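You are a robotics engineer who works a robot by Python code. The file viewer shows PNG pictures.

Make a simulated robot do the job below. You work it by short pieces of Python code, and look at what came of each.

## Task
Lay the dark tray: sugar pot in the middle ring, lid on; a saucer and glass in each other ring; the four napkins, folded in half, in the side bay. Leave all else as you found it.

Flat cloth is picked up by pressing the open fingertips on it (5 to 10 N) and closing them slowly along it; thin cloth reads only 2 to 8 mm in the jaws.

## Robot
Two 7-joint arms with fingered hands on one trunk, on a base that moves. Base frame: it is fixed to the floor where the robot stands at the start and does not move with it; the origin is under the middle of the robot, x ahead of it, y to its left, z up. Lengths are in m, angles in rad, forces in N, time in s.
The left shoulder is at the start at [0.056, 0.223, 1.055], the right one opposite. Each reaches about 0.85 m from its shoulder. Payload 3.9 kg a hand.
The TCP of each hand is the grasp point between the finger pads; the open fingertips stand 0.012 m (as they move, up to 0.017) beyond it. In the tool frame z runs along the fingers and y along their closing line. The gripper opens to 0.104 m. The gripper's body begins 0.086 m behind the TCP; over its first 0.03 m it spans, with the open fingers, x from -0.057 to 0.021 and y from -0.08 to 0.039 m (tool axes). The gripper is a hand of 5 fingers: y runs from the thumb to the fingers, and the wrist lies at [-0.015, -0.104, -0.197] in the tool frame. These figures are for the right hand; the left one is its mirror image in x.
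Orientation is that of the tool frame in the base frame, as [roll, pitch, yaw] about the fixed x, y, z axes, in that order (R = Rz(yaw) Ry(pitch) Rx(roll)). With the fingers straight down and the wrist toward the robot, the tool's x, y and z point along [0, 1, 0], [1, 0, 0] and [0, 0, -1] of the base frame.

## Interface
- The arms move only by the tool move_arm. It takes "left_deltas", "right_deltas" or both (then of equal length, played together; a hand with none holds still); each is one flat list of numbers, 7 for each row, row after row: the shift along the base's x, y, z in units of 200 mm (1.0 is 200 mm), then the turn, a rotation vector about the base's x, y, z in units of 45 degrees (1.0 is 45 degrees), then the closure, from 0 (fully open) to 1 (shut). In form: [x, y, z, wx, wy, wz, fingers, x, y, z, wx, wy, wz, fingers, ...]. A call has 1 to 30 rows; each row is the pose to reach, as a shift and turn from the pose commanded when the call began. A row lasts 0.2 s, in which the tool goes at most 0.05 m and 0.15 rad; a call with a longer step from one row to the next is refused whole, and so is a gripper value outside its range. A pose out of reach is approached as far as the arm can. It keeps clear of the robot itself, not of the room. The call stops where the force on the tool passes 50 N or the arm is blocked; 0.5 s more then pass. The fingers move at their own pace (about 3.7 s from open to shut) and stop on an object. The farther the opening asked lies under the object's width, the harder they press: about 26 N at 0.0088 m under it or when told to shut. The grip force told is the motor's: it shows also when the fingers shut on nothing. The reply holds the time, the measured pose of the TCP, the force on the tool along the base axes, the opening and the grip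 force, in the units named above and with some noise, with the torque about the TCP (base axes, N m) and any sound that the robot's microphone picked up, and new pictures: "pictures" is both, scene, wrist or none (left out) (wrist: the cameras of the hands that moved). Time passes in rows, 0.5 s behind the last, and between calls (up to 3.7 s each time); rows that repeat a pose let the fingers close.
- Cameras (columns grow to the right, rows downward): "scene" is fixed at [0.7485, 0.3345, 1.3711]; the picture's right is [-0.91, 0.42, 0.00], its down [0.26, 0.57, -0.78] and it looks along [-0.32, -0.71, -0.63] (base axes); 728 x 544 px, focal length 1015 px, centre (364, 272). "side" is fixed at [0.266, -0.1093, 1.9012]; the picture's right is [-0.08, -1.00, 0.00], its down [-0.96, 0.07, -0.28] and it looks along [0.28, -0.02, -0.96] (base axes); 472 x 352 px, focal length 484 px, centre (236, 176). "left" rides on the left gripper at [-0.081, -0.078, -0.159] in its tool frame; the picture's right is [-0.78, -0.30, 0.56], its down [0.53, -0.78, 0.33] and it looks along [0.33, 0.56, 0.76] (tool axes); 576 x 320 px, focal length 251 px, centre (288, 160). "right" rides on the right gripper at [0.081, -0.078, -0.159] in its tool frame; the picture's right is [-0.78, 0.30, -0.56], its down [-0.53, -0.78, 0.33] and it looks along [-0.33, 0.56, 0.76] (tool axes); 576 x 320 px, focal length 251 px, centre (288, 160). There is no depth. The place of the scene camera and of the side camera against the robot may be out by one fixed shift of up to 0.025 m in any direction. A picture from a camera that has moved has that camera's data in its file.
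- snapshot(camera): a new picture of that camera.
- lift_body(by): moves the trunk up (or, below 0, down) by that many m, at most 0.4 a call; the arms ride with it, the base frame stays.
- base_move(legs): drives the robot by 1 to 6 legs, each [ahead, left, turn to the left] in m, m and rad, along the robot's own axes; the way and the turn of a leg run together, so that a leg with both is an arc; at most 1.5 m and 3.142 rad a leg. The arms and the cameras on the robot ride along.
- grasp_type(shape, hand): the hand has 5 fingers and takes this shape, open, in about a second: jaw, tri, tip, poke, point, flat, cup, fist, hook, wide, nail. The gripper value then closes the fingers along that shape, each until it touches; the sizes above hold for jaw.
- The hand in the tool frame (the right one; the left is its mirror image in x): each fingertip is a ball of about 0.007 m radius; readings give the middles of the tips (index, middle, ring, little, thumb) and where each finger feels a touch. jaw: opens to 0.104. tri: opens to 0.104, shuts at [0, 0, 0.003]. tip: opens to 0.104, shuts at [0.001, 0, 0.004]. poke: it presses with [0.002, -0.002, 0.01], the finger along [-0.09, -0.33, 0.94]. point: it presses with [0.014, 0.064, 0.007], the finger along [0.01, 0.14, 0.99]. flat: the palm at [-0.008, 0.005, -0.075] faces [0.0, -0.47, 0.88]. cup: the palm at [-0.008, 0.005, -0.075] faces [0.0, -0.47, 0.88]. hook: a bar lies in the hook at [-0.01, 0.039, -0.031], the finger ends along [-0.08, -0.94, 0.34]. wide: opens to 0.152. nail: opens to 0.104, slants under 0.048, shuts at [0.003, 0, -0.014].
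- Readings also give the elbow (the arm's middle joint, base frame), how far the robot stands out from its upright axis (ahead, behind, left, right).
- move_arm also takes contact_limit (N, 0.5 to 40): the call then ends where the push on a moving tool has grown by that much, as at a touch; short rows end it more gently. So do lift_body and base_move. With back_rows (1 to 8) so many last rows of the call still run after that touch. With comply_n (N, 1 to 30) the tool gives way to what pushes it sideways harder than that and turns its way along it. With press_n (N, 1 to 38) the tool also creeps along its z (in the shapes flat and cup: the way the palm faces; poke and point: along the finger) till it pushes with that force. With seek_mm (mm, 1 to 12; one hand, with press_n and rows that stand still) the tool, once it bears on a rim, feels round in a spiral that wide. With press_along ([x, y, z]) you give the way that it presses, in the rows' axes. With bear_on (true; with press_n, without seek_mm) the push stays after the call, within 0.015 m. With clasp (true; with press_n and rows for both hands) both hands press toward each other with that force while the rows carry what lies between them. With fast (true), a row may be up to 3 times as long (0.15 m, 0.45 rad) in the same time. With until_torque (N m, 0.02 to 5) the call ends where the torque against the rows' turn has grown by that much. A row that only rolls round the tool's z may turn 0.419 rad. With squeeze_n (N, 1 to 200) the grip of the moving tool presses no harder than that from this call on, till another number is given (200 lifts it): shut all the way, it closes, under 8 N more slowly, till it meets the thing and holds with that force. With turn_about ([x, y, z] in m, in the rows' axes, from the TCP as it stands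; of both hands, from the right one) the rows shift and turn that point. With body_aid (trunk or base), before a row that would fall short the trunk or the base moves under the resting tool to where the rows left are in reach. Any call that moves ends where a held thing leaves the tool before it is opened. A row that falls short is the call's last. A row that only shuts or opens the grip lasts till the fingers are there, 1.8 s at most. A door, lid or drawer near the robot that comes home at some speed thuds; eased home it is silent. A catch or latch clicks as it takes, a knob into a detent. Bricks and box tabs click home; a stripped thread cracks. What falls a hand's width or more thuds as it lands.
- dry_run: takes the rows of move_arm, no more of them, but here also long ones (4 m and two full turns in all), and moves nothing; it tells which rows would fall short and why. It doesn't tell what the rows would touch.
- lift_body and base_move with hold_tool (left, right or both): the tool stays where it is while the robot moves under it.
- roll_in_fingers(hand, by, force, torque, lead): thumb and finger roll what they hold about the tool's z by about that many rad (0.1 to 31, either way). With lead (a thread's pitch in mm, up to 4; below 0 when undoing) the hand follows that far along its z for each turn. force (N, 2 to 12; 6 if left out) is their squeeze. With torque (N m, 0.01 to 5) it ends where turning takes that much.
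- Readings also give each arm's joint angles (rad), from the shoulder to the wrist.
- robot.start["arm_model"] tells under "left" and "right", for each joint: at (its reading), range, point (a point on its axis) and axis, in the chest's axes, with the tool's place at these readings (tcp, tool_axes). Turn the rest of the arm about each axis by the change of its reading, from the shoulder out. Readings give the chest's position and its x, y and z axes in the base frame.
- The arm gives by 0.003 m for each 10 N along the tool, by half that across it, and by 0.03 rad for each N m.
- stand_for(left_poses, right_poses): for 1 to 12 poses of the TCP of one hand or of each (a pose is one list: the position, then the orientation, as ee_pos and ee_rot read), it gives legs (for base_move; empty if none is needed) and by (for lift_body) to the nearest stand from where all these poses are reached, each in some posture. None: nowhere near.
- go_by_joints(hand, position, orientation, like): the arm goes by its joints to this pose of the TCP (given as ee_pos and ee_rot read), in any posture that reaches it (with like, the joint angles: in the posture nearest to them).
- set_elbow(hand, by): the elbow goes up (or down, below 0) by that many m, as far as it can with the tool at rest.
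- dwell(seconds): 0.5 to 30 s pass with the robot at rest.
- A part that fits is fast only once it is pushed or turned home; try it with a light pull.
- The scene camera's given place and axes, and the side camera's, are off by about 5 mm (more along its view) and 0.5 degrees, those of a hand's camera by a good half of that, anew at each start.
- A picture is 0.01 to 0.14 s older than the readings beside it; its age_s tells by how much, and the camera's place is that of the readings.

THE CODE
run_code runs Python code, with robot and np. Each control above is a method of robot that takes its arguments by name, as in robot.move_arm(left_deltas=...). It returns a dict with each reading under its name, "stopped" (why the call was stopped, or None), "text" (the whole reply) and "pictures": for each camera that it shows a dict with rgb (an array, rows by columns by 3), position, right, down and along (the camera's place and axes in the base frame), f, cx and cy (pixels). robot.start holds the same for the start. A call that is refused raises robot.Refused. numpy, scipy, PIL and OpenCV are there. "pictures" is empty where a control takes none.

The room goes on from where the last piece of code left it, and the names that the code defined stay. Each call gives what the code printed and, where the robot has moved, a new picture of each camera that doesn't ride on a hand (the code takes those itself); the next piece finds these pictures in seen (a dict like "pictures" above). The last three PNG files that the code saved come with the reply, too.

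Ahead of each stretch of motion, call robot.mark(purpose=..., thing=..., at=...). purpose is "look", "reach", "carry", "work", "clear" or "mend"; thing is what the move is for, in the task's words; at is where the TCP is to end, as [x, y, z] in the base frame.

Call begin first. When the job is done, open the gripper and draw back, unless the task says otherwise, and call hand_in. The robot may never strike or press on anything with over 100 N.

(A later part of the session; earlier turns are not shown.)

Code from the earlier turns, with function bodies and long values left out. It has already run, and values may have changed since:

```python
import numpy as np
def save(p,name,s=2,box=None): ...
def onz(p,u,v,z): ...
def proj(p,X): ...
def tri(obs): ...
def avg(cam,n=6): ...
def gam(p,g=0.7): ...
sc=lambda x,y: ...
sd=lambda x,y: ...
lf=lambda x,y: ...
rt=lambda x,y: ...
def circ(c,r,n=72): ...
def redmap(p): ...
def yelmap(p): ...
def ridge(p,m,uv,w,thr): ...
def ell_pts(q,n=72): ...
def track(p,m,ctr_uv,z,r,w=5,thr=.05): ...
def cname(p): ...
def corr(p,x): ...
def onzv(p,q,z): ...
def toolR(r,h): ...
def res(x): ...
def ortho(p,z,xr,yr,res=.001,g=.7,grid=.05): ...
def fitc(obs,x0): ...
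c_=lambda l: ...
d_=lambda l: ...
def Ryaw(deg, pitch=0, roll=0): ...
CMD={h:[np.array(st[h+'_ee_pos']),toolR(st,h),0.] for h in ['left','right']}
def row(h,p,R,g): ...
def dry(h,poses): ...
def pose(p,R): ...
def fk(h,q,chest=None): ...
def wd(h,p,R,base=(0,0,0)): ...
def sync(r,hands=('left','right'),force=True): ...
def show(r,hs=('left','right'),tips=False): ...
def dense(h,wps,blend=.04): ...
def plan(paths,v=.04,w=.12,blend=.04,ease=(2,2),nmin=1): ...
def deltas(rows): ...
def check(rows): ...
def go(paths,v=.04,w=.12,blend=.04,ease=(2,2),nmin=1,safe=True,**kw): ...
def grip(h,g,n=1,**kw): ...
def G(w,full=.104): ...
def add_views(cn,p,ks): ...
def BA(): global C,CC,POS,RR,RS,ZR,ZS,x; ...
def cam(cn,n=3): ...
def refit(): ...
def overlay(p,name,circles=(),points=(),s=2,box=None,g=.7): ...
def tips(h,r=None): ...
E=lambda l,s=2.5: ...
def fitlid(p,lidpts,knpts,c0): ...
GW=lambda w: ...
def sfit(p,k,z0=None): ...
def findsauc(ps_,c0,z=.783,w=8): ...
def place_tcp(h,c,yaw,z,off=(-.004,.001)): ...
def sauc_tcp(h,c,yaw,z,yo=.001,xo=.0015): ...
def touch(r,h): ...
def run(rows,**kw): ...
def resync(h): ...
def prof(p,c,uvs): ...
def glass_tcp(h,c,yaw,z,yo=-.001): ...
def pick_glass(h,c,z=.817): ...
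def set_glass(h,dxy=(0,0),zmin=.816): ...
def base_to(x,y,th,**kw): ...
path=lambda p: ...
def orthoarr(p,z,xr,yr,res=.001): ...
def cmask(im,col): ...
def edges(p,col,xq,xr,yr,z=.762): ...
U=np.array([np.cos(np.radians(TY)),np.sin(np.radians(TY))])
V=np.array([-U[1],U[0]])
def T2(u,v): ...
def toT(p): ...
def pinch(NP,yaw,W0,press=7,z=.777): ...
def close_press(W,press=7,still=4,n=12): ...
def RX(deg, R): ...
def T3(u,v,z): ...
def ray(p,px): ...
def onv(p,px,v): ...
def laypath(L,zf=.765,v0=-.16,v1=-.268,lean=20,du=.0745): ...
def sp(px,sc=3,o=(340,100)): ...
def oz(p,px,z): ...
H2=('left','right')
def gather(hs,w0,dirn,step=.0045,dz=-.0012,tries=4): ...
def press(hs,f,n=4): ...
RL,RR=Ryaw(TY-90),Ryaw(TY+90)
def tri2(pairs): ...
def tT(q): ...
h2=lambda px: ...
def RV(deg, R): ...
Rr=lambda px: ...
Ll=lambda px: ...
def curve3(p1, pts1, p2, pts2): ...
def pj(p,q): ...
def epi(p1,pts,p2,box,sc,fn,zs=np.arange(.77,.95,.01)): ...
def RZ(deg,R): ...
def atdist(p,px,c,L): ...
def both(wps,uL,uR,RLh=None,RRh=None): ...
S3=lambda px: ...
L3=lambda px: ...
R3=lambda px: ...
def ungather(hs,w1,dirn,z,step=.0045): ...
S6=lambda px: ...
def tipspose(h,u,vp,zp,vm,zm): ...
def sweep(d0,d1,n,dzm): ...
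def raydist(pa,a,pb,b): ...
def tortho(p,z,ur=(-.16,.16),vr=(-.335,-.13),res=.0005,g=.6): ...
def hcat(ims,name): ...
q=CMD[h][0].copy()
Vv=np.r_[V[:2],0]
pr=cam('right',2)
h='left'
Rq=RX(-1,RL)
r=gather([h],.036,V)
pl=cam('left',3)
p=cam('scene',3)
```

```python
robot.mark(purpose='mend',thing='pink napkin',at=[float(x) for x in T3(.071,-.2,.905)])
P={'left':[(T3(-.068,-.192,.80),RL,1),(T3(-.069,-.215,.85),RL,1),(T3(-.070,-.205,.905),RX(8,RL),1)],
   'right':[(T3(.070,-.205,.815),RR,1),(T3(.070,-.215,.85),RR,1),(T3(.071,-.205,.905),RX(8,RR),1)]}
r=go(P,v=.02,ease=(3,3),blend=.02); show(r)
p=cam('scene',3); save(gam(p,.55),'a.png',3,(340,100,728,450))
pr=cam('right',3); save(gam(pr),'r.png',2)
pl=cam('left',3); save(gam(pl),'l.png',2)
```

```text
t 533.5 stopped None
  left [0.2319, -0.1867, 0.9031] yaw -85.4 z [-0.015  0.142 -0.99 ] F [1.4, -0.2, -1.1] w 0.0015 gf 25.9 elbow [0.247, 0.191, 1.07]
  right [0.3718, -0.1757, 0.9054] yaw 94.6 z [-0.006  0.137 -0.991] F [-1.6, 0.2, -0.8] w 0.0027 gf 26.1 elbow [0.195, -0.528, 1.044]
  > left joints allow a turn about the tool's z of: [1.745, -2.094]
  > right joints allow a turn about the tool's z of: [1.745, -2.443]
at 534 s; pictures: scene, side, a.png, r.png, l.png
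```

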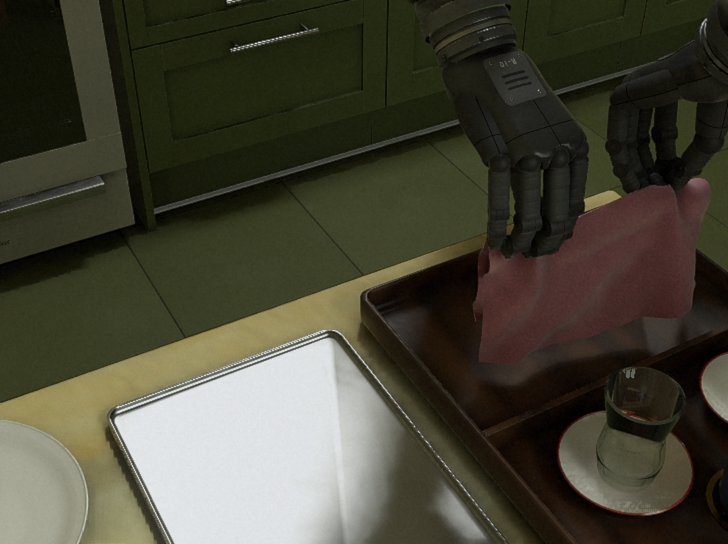

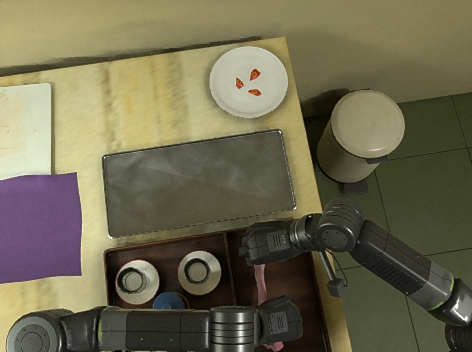

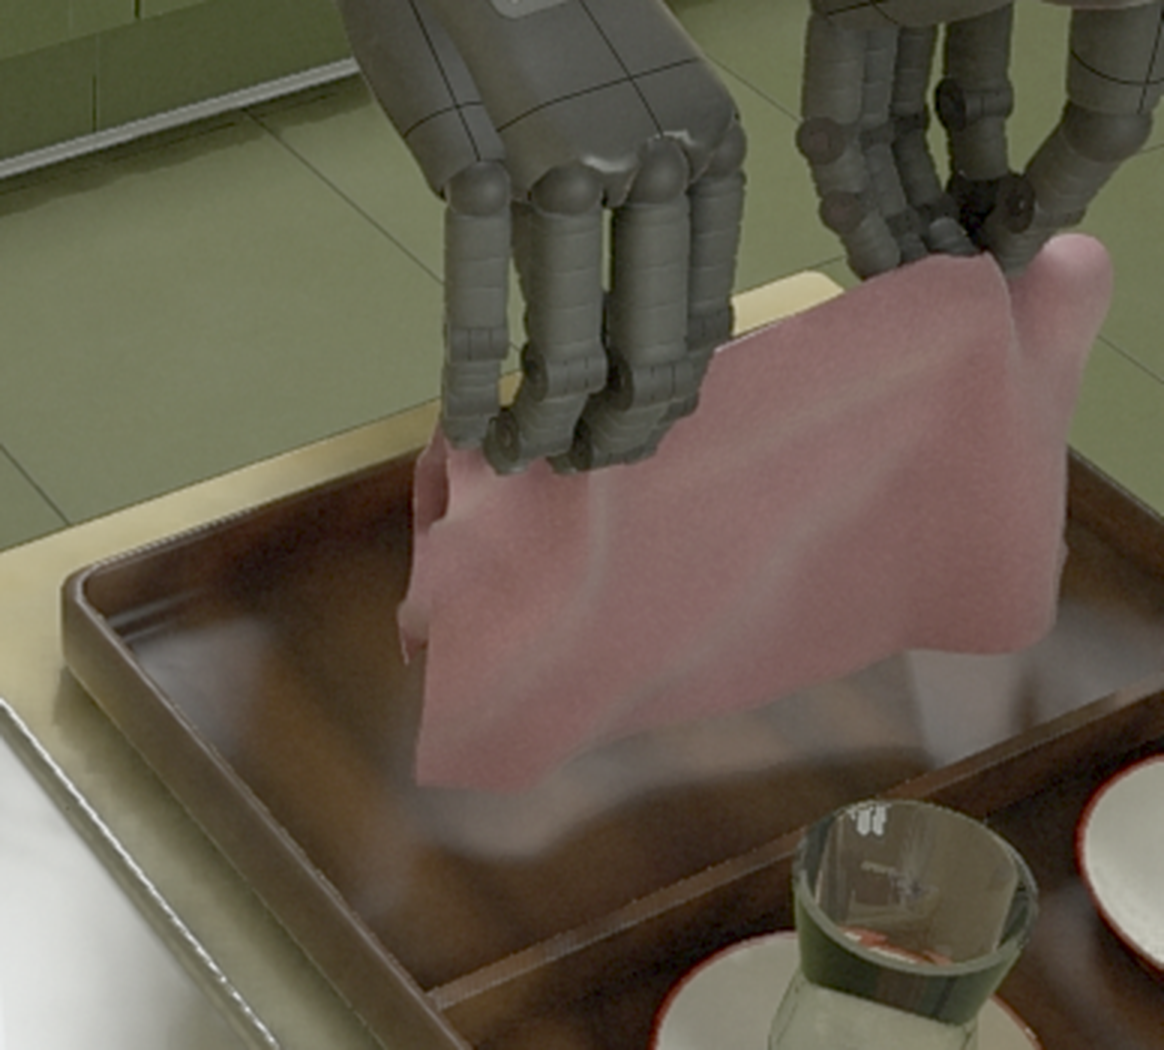

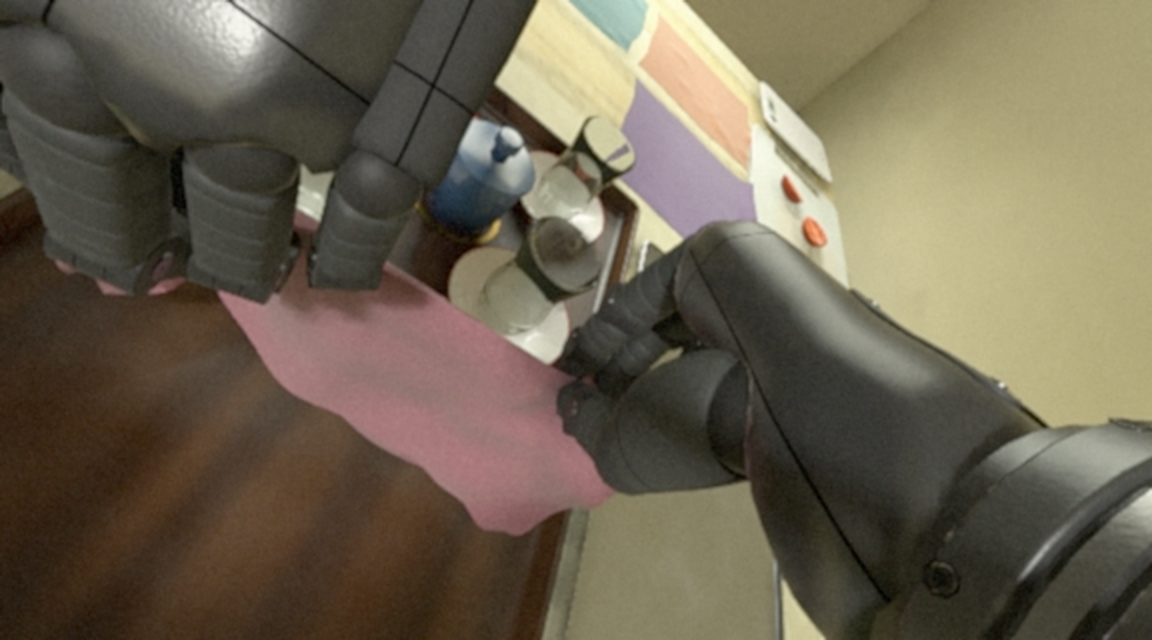

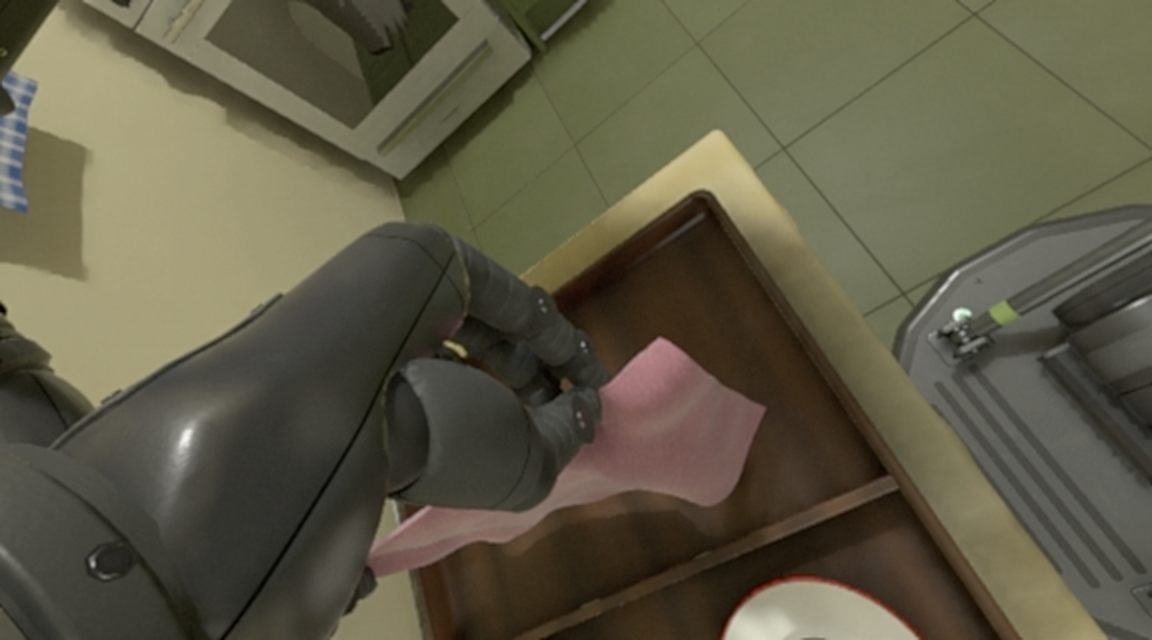

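```python
ps=cam('side',4); save(gam(ps,.55),'b.png',8,(230,225,320,352))
save(gam(p,.55),'a.png',6,(450,220,560,380))
save(gam(pr,.8),'r.png',5,(90,120,330,290))
for nm,px in [('front far',sp((418,785))),('back far',sp((405,660))),('front mid',sp((700,720))),('front near',sp((1030,650))),('near corner?',sp((1066,550)))]:
    print(nm,[tT(onv(p,px,v)).round(3) for v in (-.19,-.205,-.22,-.235)])
for px in [(260,267),(240,262),(212,235),(170,207),(140,192),(110,147)]:
    print('R',px,[tT(onv(pr,px,v)).round(3) for v in (-.205,-.22,-.235)])
for px in [(383,204),(357,252),(330,169)]:
    print('L',px,[tT(onv(pl,px,v)).round(3) for v in (-.18,-.195,-.21,-.225)])
```

```text
front far [array([-0.18 , -0.199,  0.808]), array([-0.193, -0.213,  0.79 ]), array([-0.206, -0.227,  0.772]), array([-0.219, -0.241,  0.754])]
back far [array([-0.172, -0.2  ,  0.855]), array([-0.185, -0.214,  0.839]), array([-0.197, -0.228,  0.822]), array([-0.21 , -0.242,  0.806])]
front mid [array([-0.276, -0.192,  0.789]), array([-0.292, -0.205,  0.77 ]), array([-0.308, -0.219,  0.751]), array([-0.324, -0.233,  0.733])]
front near [array([-0.405, -0.181,  0.76 ]), array([-0.425, -0.195,  0.741]), array([-0.445, -0.208,  0.721]), array([-0.465, -0.222,  0.701])]
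near corner? [array([-0.409, -0.181,  0.798]), array([-0.429, -0.194,  0.779]), array([-0.45 , -0.208,  0.761]), array([-0.47 , -0.221,  0.742])]
R (260, 267) [array([-0.164, -0.215,  0.76 ]), array([-0.188, -0.229,  0.804]), array([-0.212, -0.242,  0.848])]
R (240, 262) [array([-0.186, -0.214,  0.744]), array([-0.206, -0.227,  0.791]), array([-0.227, -0.24 ,  0.838])]
R (212, 235) [array([-0.243, -0.209,  0.784]), array([-0.255, -0.223,  0.824]), array([-0.267, -0.237,  0.865])]
R (170, 207) [array([-0.297, -0.205,  0.8  ]), array([-0.3  , -0.22 ,  0.838]), array([-0.304, -0.234,  0.876])]
R (140, 192) [array([-0.326, -0.202,  0.8  ]), array([-0.326, -0.218,  0.838]), array([-0.325, -0.233,  0.876])]
R (110, 147) [array([-0.359, -0.2  ,  0.85 ]), array([-0.354, -0.215,  0.88 ]), array([-0.348, -0.231,  0.911])]
L (383, 204) [array([-0.427, -0.17 ,  0.884]), array([-0.416, -0.185,  0.78 ]), array([-0.404, -0.201,  0.676]), array([-0.393, -0.217,  0.572])]
L (357, 252) [array([-0.216, -0.186,  0.272]), array([-0.086, -0.212, -0.178]), array([ 0.044, -0.237, -0.628]), array([ 0.174, -0.262, -1.078])]
L (330, 169) [array([-0.432, -0.169,  0.996]), array([-0.424, -0.185,  0.956]), array([-0.415, -0.2  ,  0.916]), array([-0.407, -0.216,  0.876])]
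at 534 s; pictures: b.png, a.png, r.png
```

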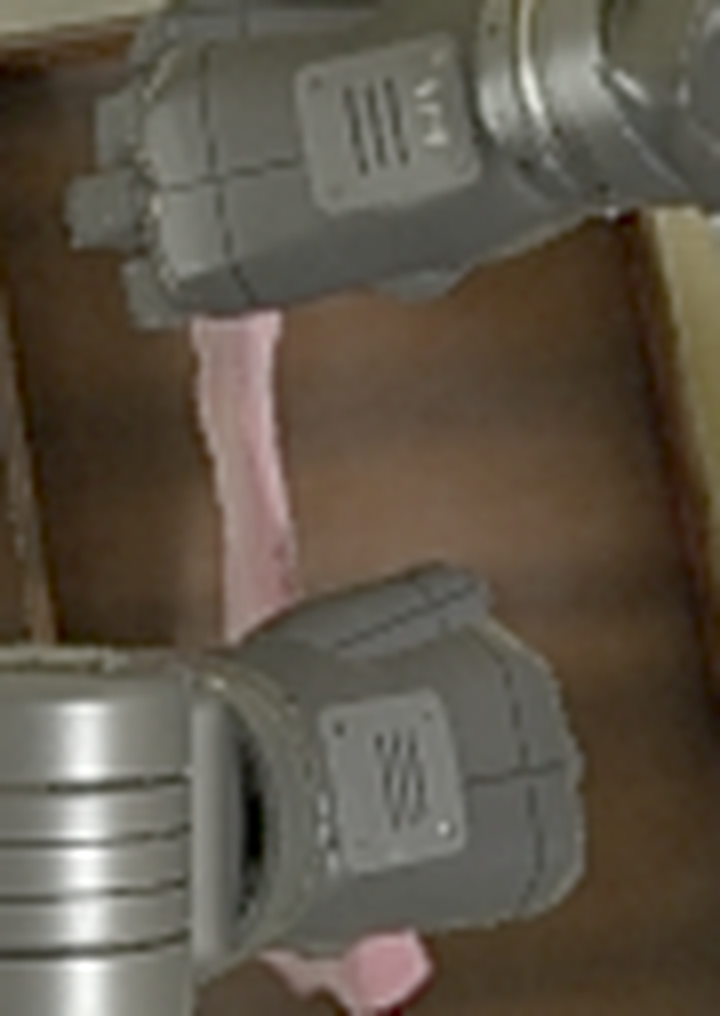

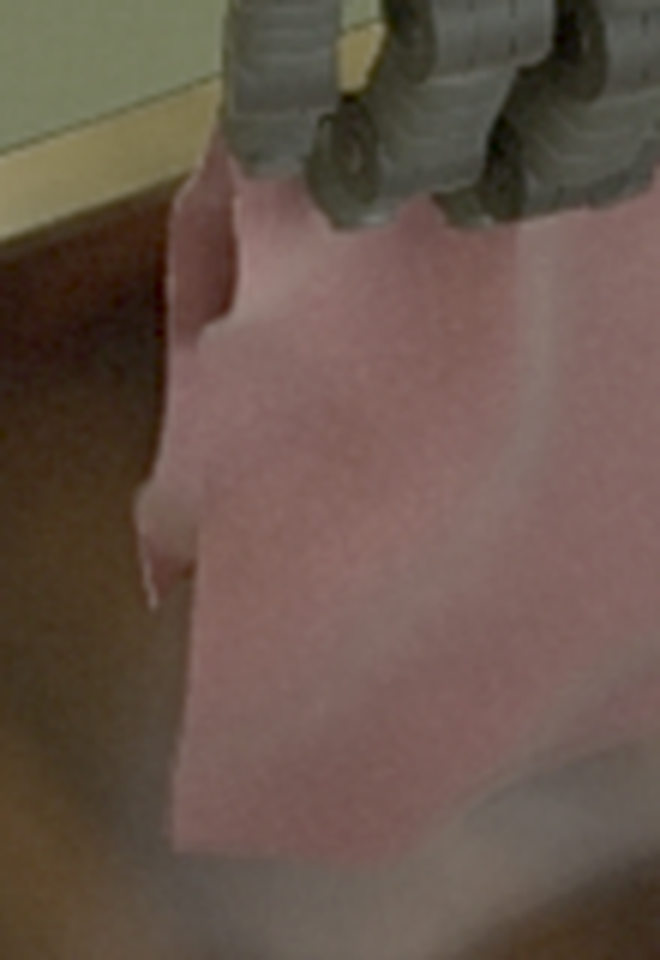

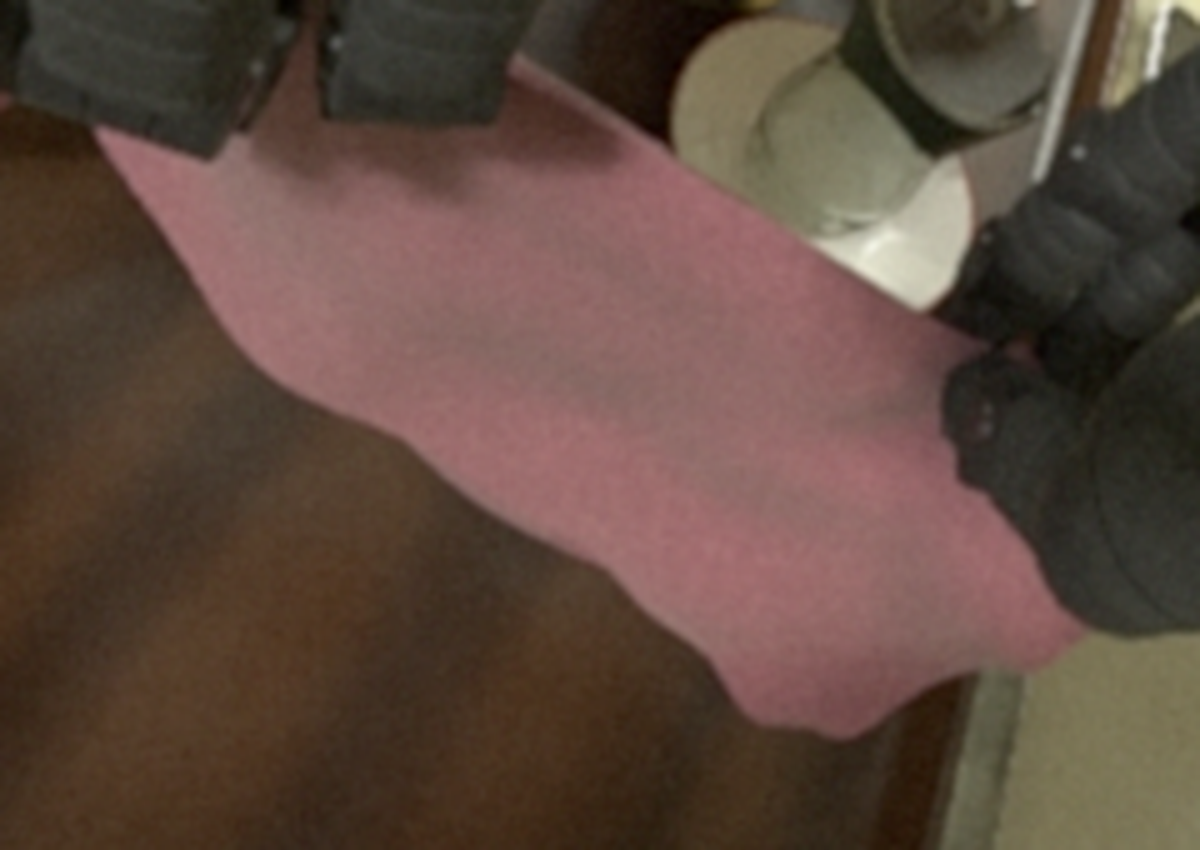

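```python
robot.mark(purpose='carry',thing='pink napkin',at=[float(x) for x in T3(.0705,-.266,.786)])
P=laypath({'left':.11,'right':.11},zf=.765,v0=-.168,v1=-.266,lean=20,du=.0695)
for h in H2:
    q,R,g=P[h][-1]; P[h][-1]=(q+[0,0,.002],R,g)
r=go(P,v=.02,ease=(2,3),blend=.015); show(r)
p=cam('scene',3); save(gam(p,.55),'a.png',3,(340,100,728,450))
pr=cam('right',3); pl=cam('left',3); save(gam(pl),'l.png',2)
hcat([tortho(q,.768) for q in (p,pl,pr)],'o.png')
```

```text
t 537.0 stopped None
  left [0.2371, -0.2472, 0.7835] yaw -85.6 z [-0.032  0.339 -0.94 ] F [0.5, -0.2, -0.4] w 0.0015 gf 25.7 elbow [0.244, 0.09, 1.013]
  right [0.3751, -0.2367, 0.7856] yaw 94.6 z [-0.024  0.341 -0.94 ] F [-0.7, 0.1, -0.3] w 0.0011 gf 25.8 elbow [0.146, -0.558, 0.977]
  > left joints allow a turn about the tool's z of: [0.873, -1.222]
  > right joints allow a turn about the tool's z of: [0.698, -2.269]
at 537 s; pictures: scene, side, a.png, l.png, o.png
```

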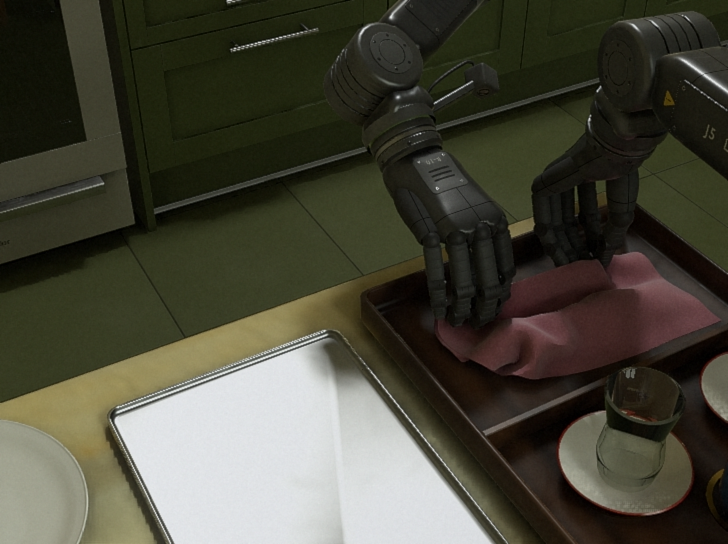

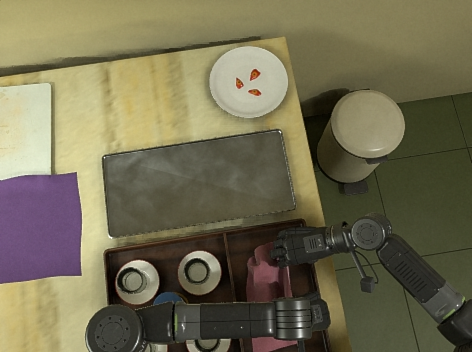

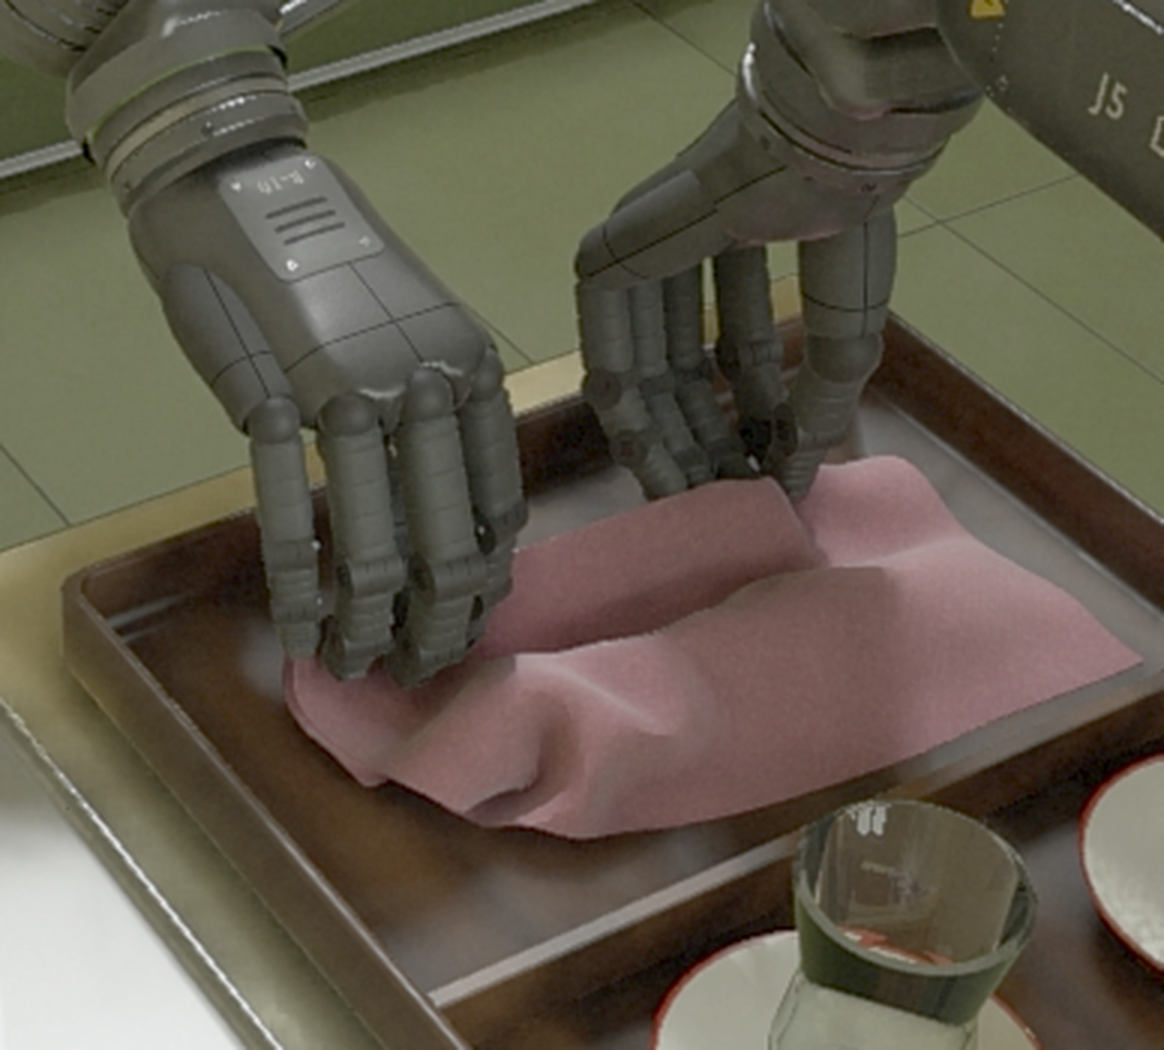

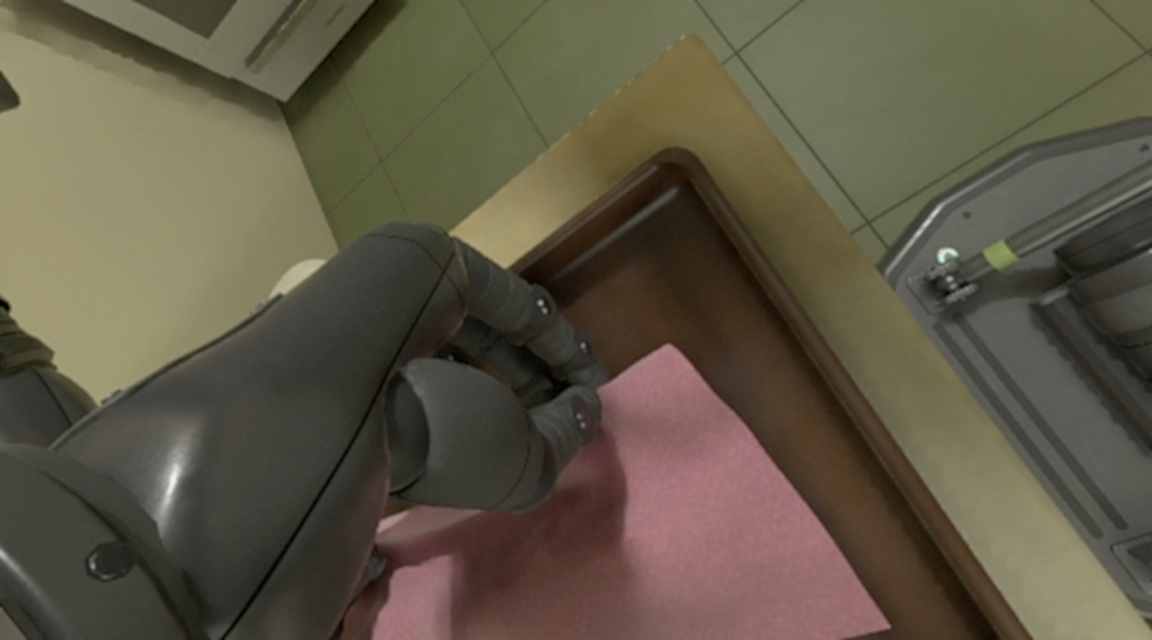

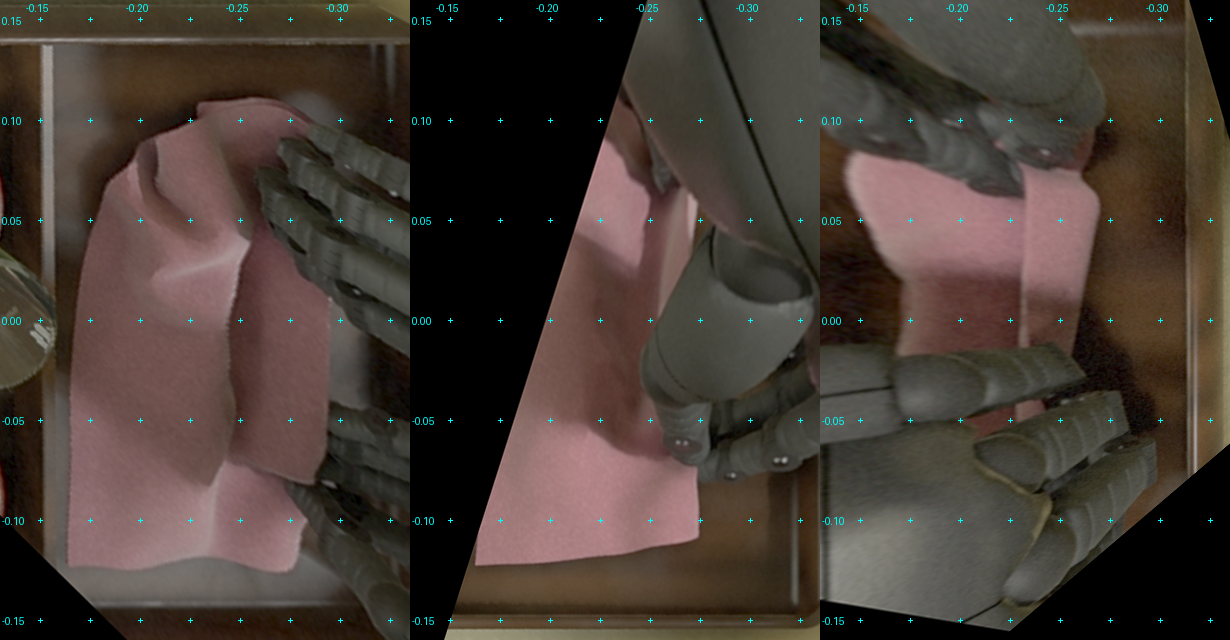

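```python
robot.mark(purpose='mend',thing='pink napkin',at=[float(x) for x in T3(.07,-.129,.882)])
P=both([(-.235,.84,16),(-.19,.915,12),(-.135,.918,10),(-.129,.884,10)],-.0695,.0695)
r=go(P,v=.022,ease=(3,3),blend=.02); show(r)
p=cam('scene',3); save(gam(p,.55),'a.png',3,(340,100,728,450))
pr=cam('right',3); pl=cam('left',3); save(gam(pl),'l.png',2); save(gam(pr),'r.png',2)
```

```text
t 540.3 stopped None
  left [0.2265, -0.1107, 0.8825] yaw -85.7 z [-0.013  0.173 -0.985] F [1.2, -0.5, -0.5] w 0.0015 gf 26.1 elbow [0.23, 0.257, 1.036]
  right [0.3646, -0.0999, 0.8846] yaw 94.7 z [-0.011  0.175 -0.984] F [-1.5, 0.1, -0.3] w 0.0008 gf 26.0 elbow [0.225, -0.489, 1.03]
  > left joints allow a turn about the tool's z of: [1.745, -2.793]
  > right joints allow a turn about the tool's z of: [1.745, -2.618]
at 541 s; pictures: scene, side, a.png, l.png, r.png
```

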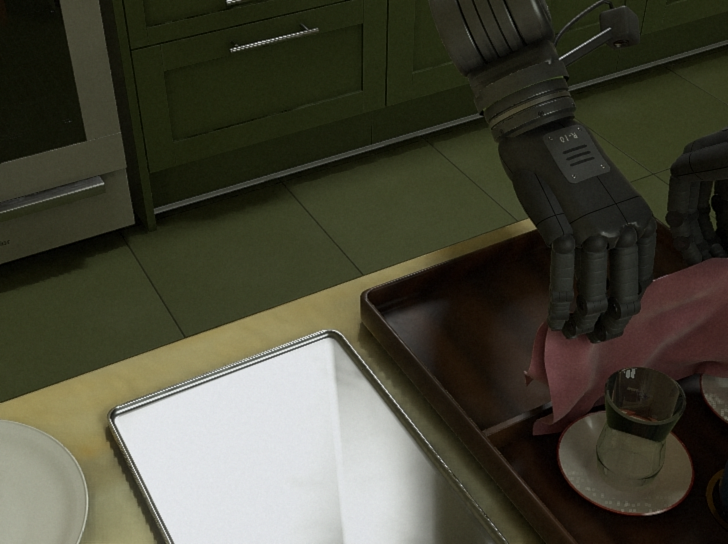

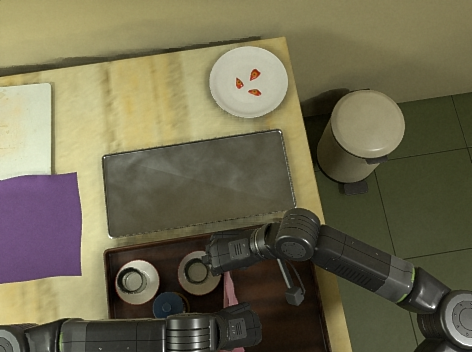

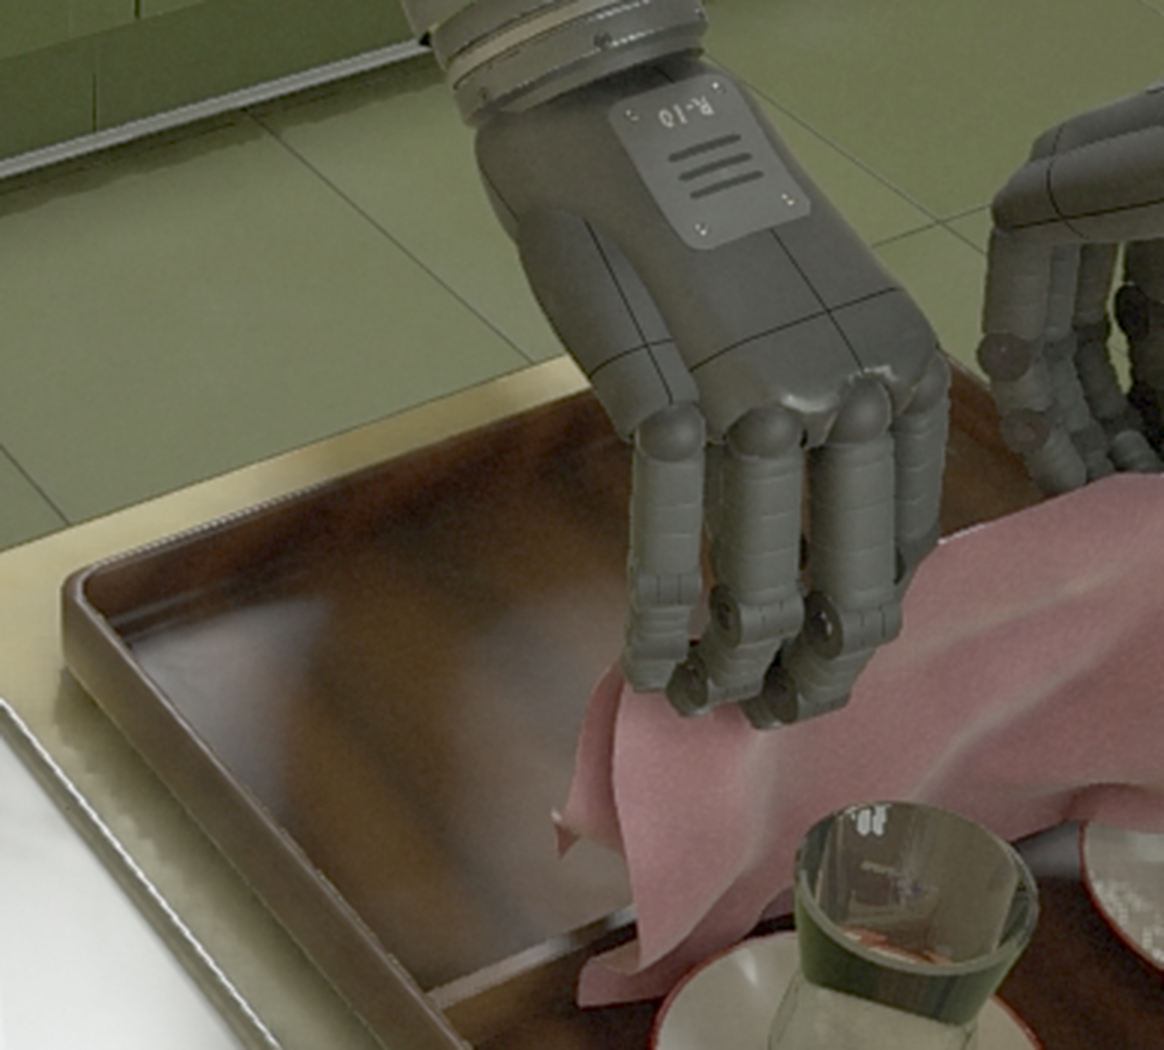

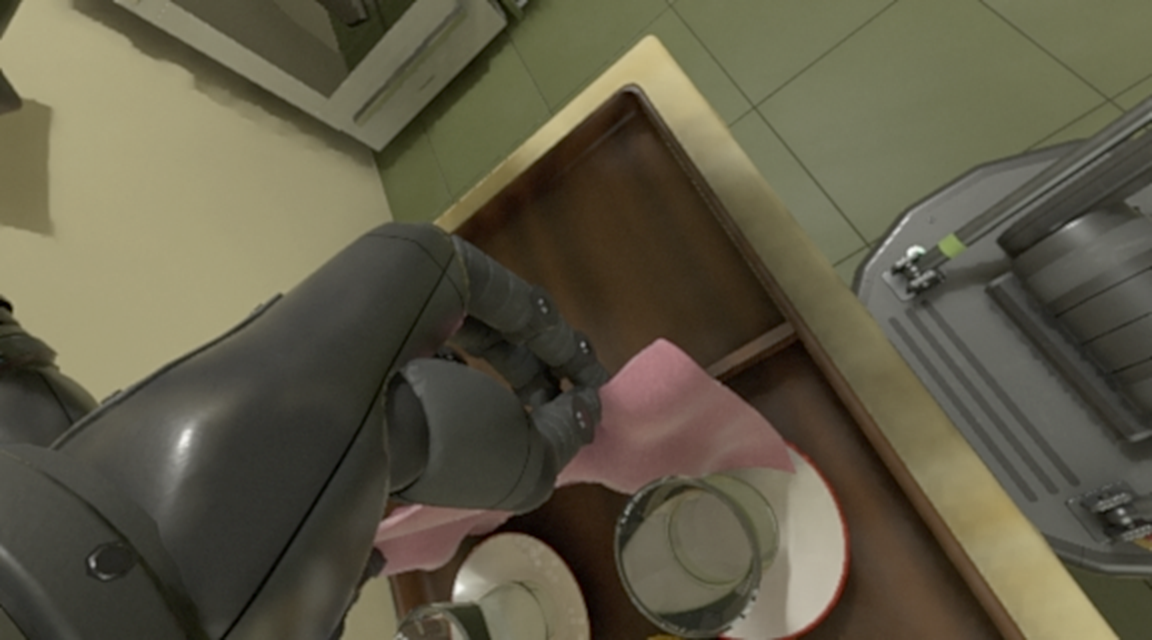

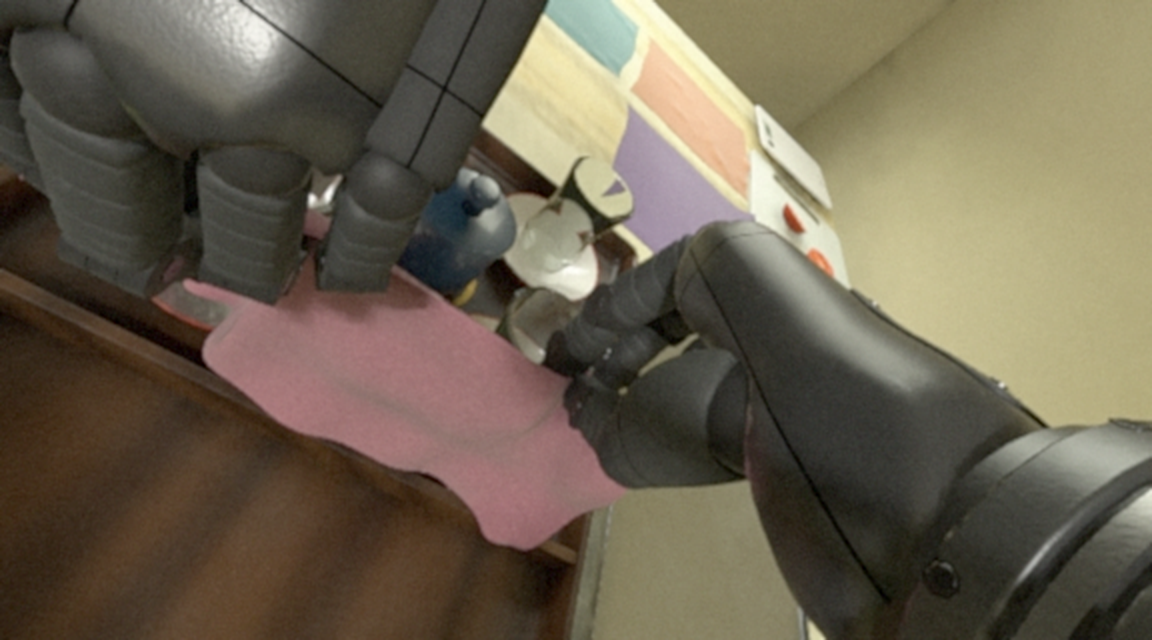

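```python
save(gam(p,.55),'a.png',7,(505,300,645,450))
save(gam(pr,.8),'r.png',5,(70,120,330,290))
q,e=tri2([(p,sp((560,858))),(pr,(265,274.5))]); print('back far',tT(q),e)
q,e=tri2([(p,sp((556,815))),(pr,(265,274.5))]); print('back far b',tT(q),e)
for z in (.766,.775,.785): print('front far',tT(oz(p,sp((580,1005)),z)), 'front near',tT(oz(pl,(397,236),z)))
for px in [(245,270),(212,237),(170,222),(140,212),(103,180)]:
    print('R',px,[onv(pr,px,v).round(3) for v in (-.135,-.145,-.155)])
```

```text
back far [ 0.1063 -0.1522  0.8081] [0.0028 0.0028]
back far b [ 0.1029 -0.1569  0.817 ] [0.0008 0.0008]
front far [ 0.1033 -0.1354  0.766 ] front near [-0.1097 -0.0805  0.766 ]
front far [ 0.109  -0.1293  0.775 ] front near [-0.111  -0.0805  0.775 ]
front far [ 0.1153 -0.1225  0.785 ] front near [-0.1123 -0.0806  0.785 ]
R (245, 270) [array([ 0.118, -0.135,  0.741]), array([ 0.104, -0.145,  0.77 ]), array([ 0.091, -0.155,  0.799])]
R (212, 237) [array([ 0.053, -0.135,  0.784]), array([ 0.046, -0.145,  0.809]), array([ 0.04 , -0.155,  0.833])]
R (170, 222) [array([ 0.012, -0.135,  0.772]), array([ 0.01 , -0.145,  0.798]), array([ 0.007, -0.155,  0.824])]
R (140, 212) [array([-0.015, -0.135,  0.762]), array([-0.015, -0.145,  0.788]), array([-0.015, -0.155,  0.815])]
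R (103, 180) [array([-0.053, -0.135,  0.79 ]), array([-0.049, -0.145,  0.814]), array([-0.045, -0.155,  0.838])]
at 541 s; pictures: a.png, r.png
```

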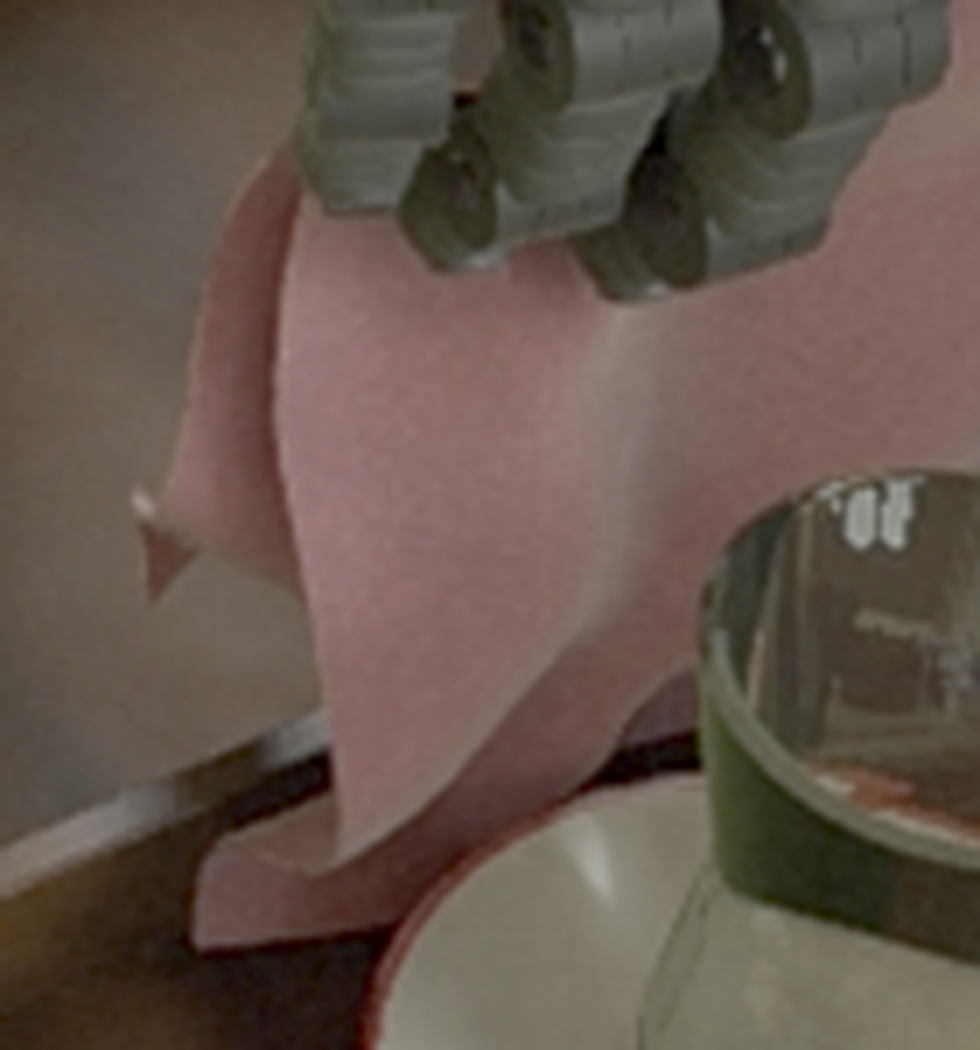

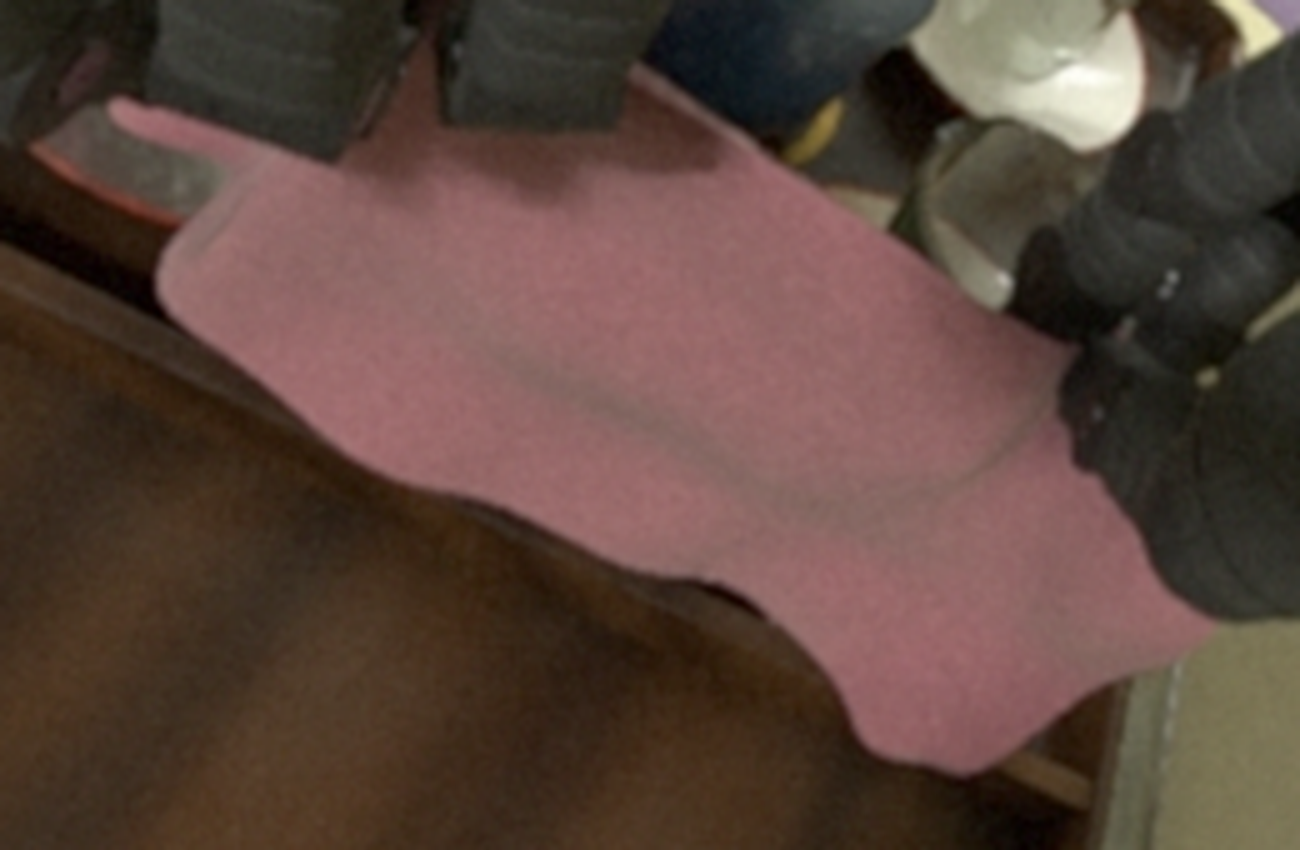

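```python
robot.mark(purpose='carry',thing='pink napkin',at=[float(x) for x in T3(.0695,-.268,.786)])
P=both([(-.134,.860,14),(-.158,.843,16),(-.215,.831,18)],-.0695,.0695)
r=go(P,v=.018,ease=(2,1),blend=.012); show(r)
p=cam('scene',3); save(gam(p,.55),'a.png',3,(340,100,728,450))
pr=cam('right',3); save(gam(pr,.8),'r.png',4,(70,90,360,320))
```

```text
t 542.8 stopped None
  left [0.2323, -0.1965, 0.8291] yaw -85.4 z [-0.027  0.304 -0.952] F [1.6, -0.6, -0.9] w 0.0015 gf 25.7 elbow [0.249, 0.148, 1.028]
  right [0.3709, -0.1862, 0.8307] yaw 94.6 z [-0.022  0.312 -0.95 ] F [-1.5, 0.3, -0.6] w 0.0008 gf 26.2 elbow [0.169, -0.544, 0.993]
  > left joints allow a turn about the tool's z of: [1.571, -1.745]
  > right joints allow a turn about the tool's z of: [0.698, -2.443]
at 543 s; pictures: scene, side, a.png, r.png
```

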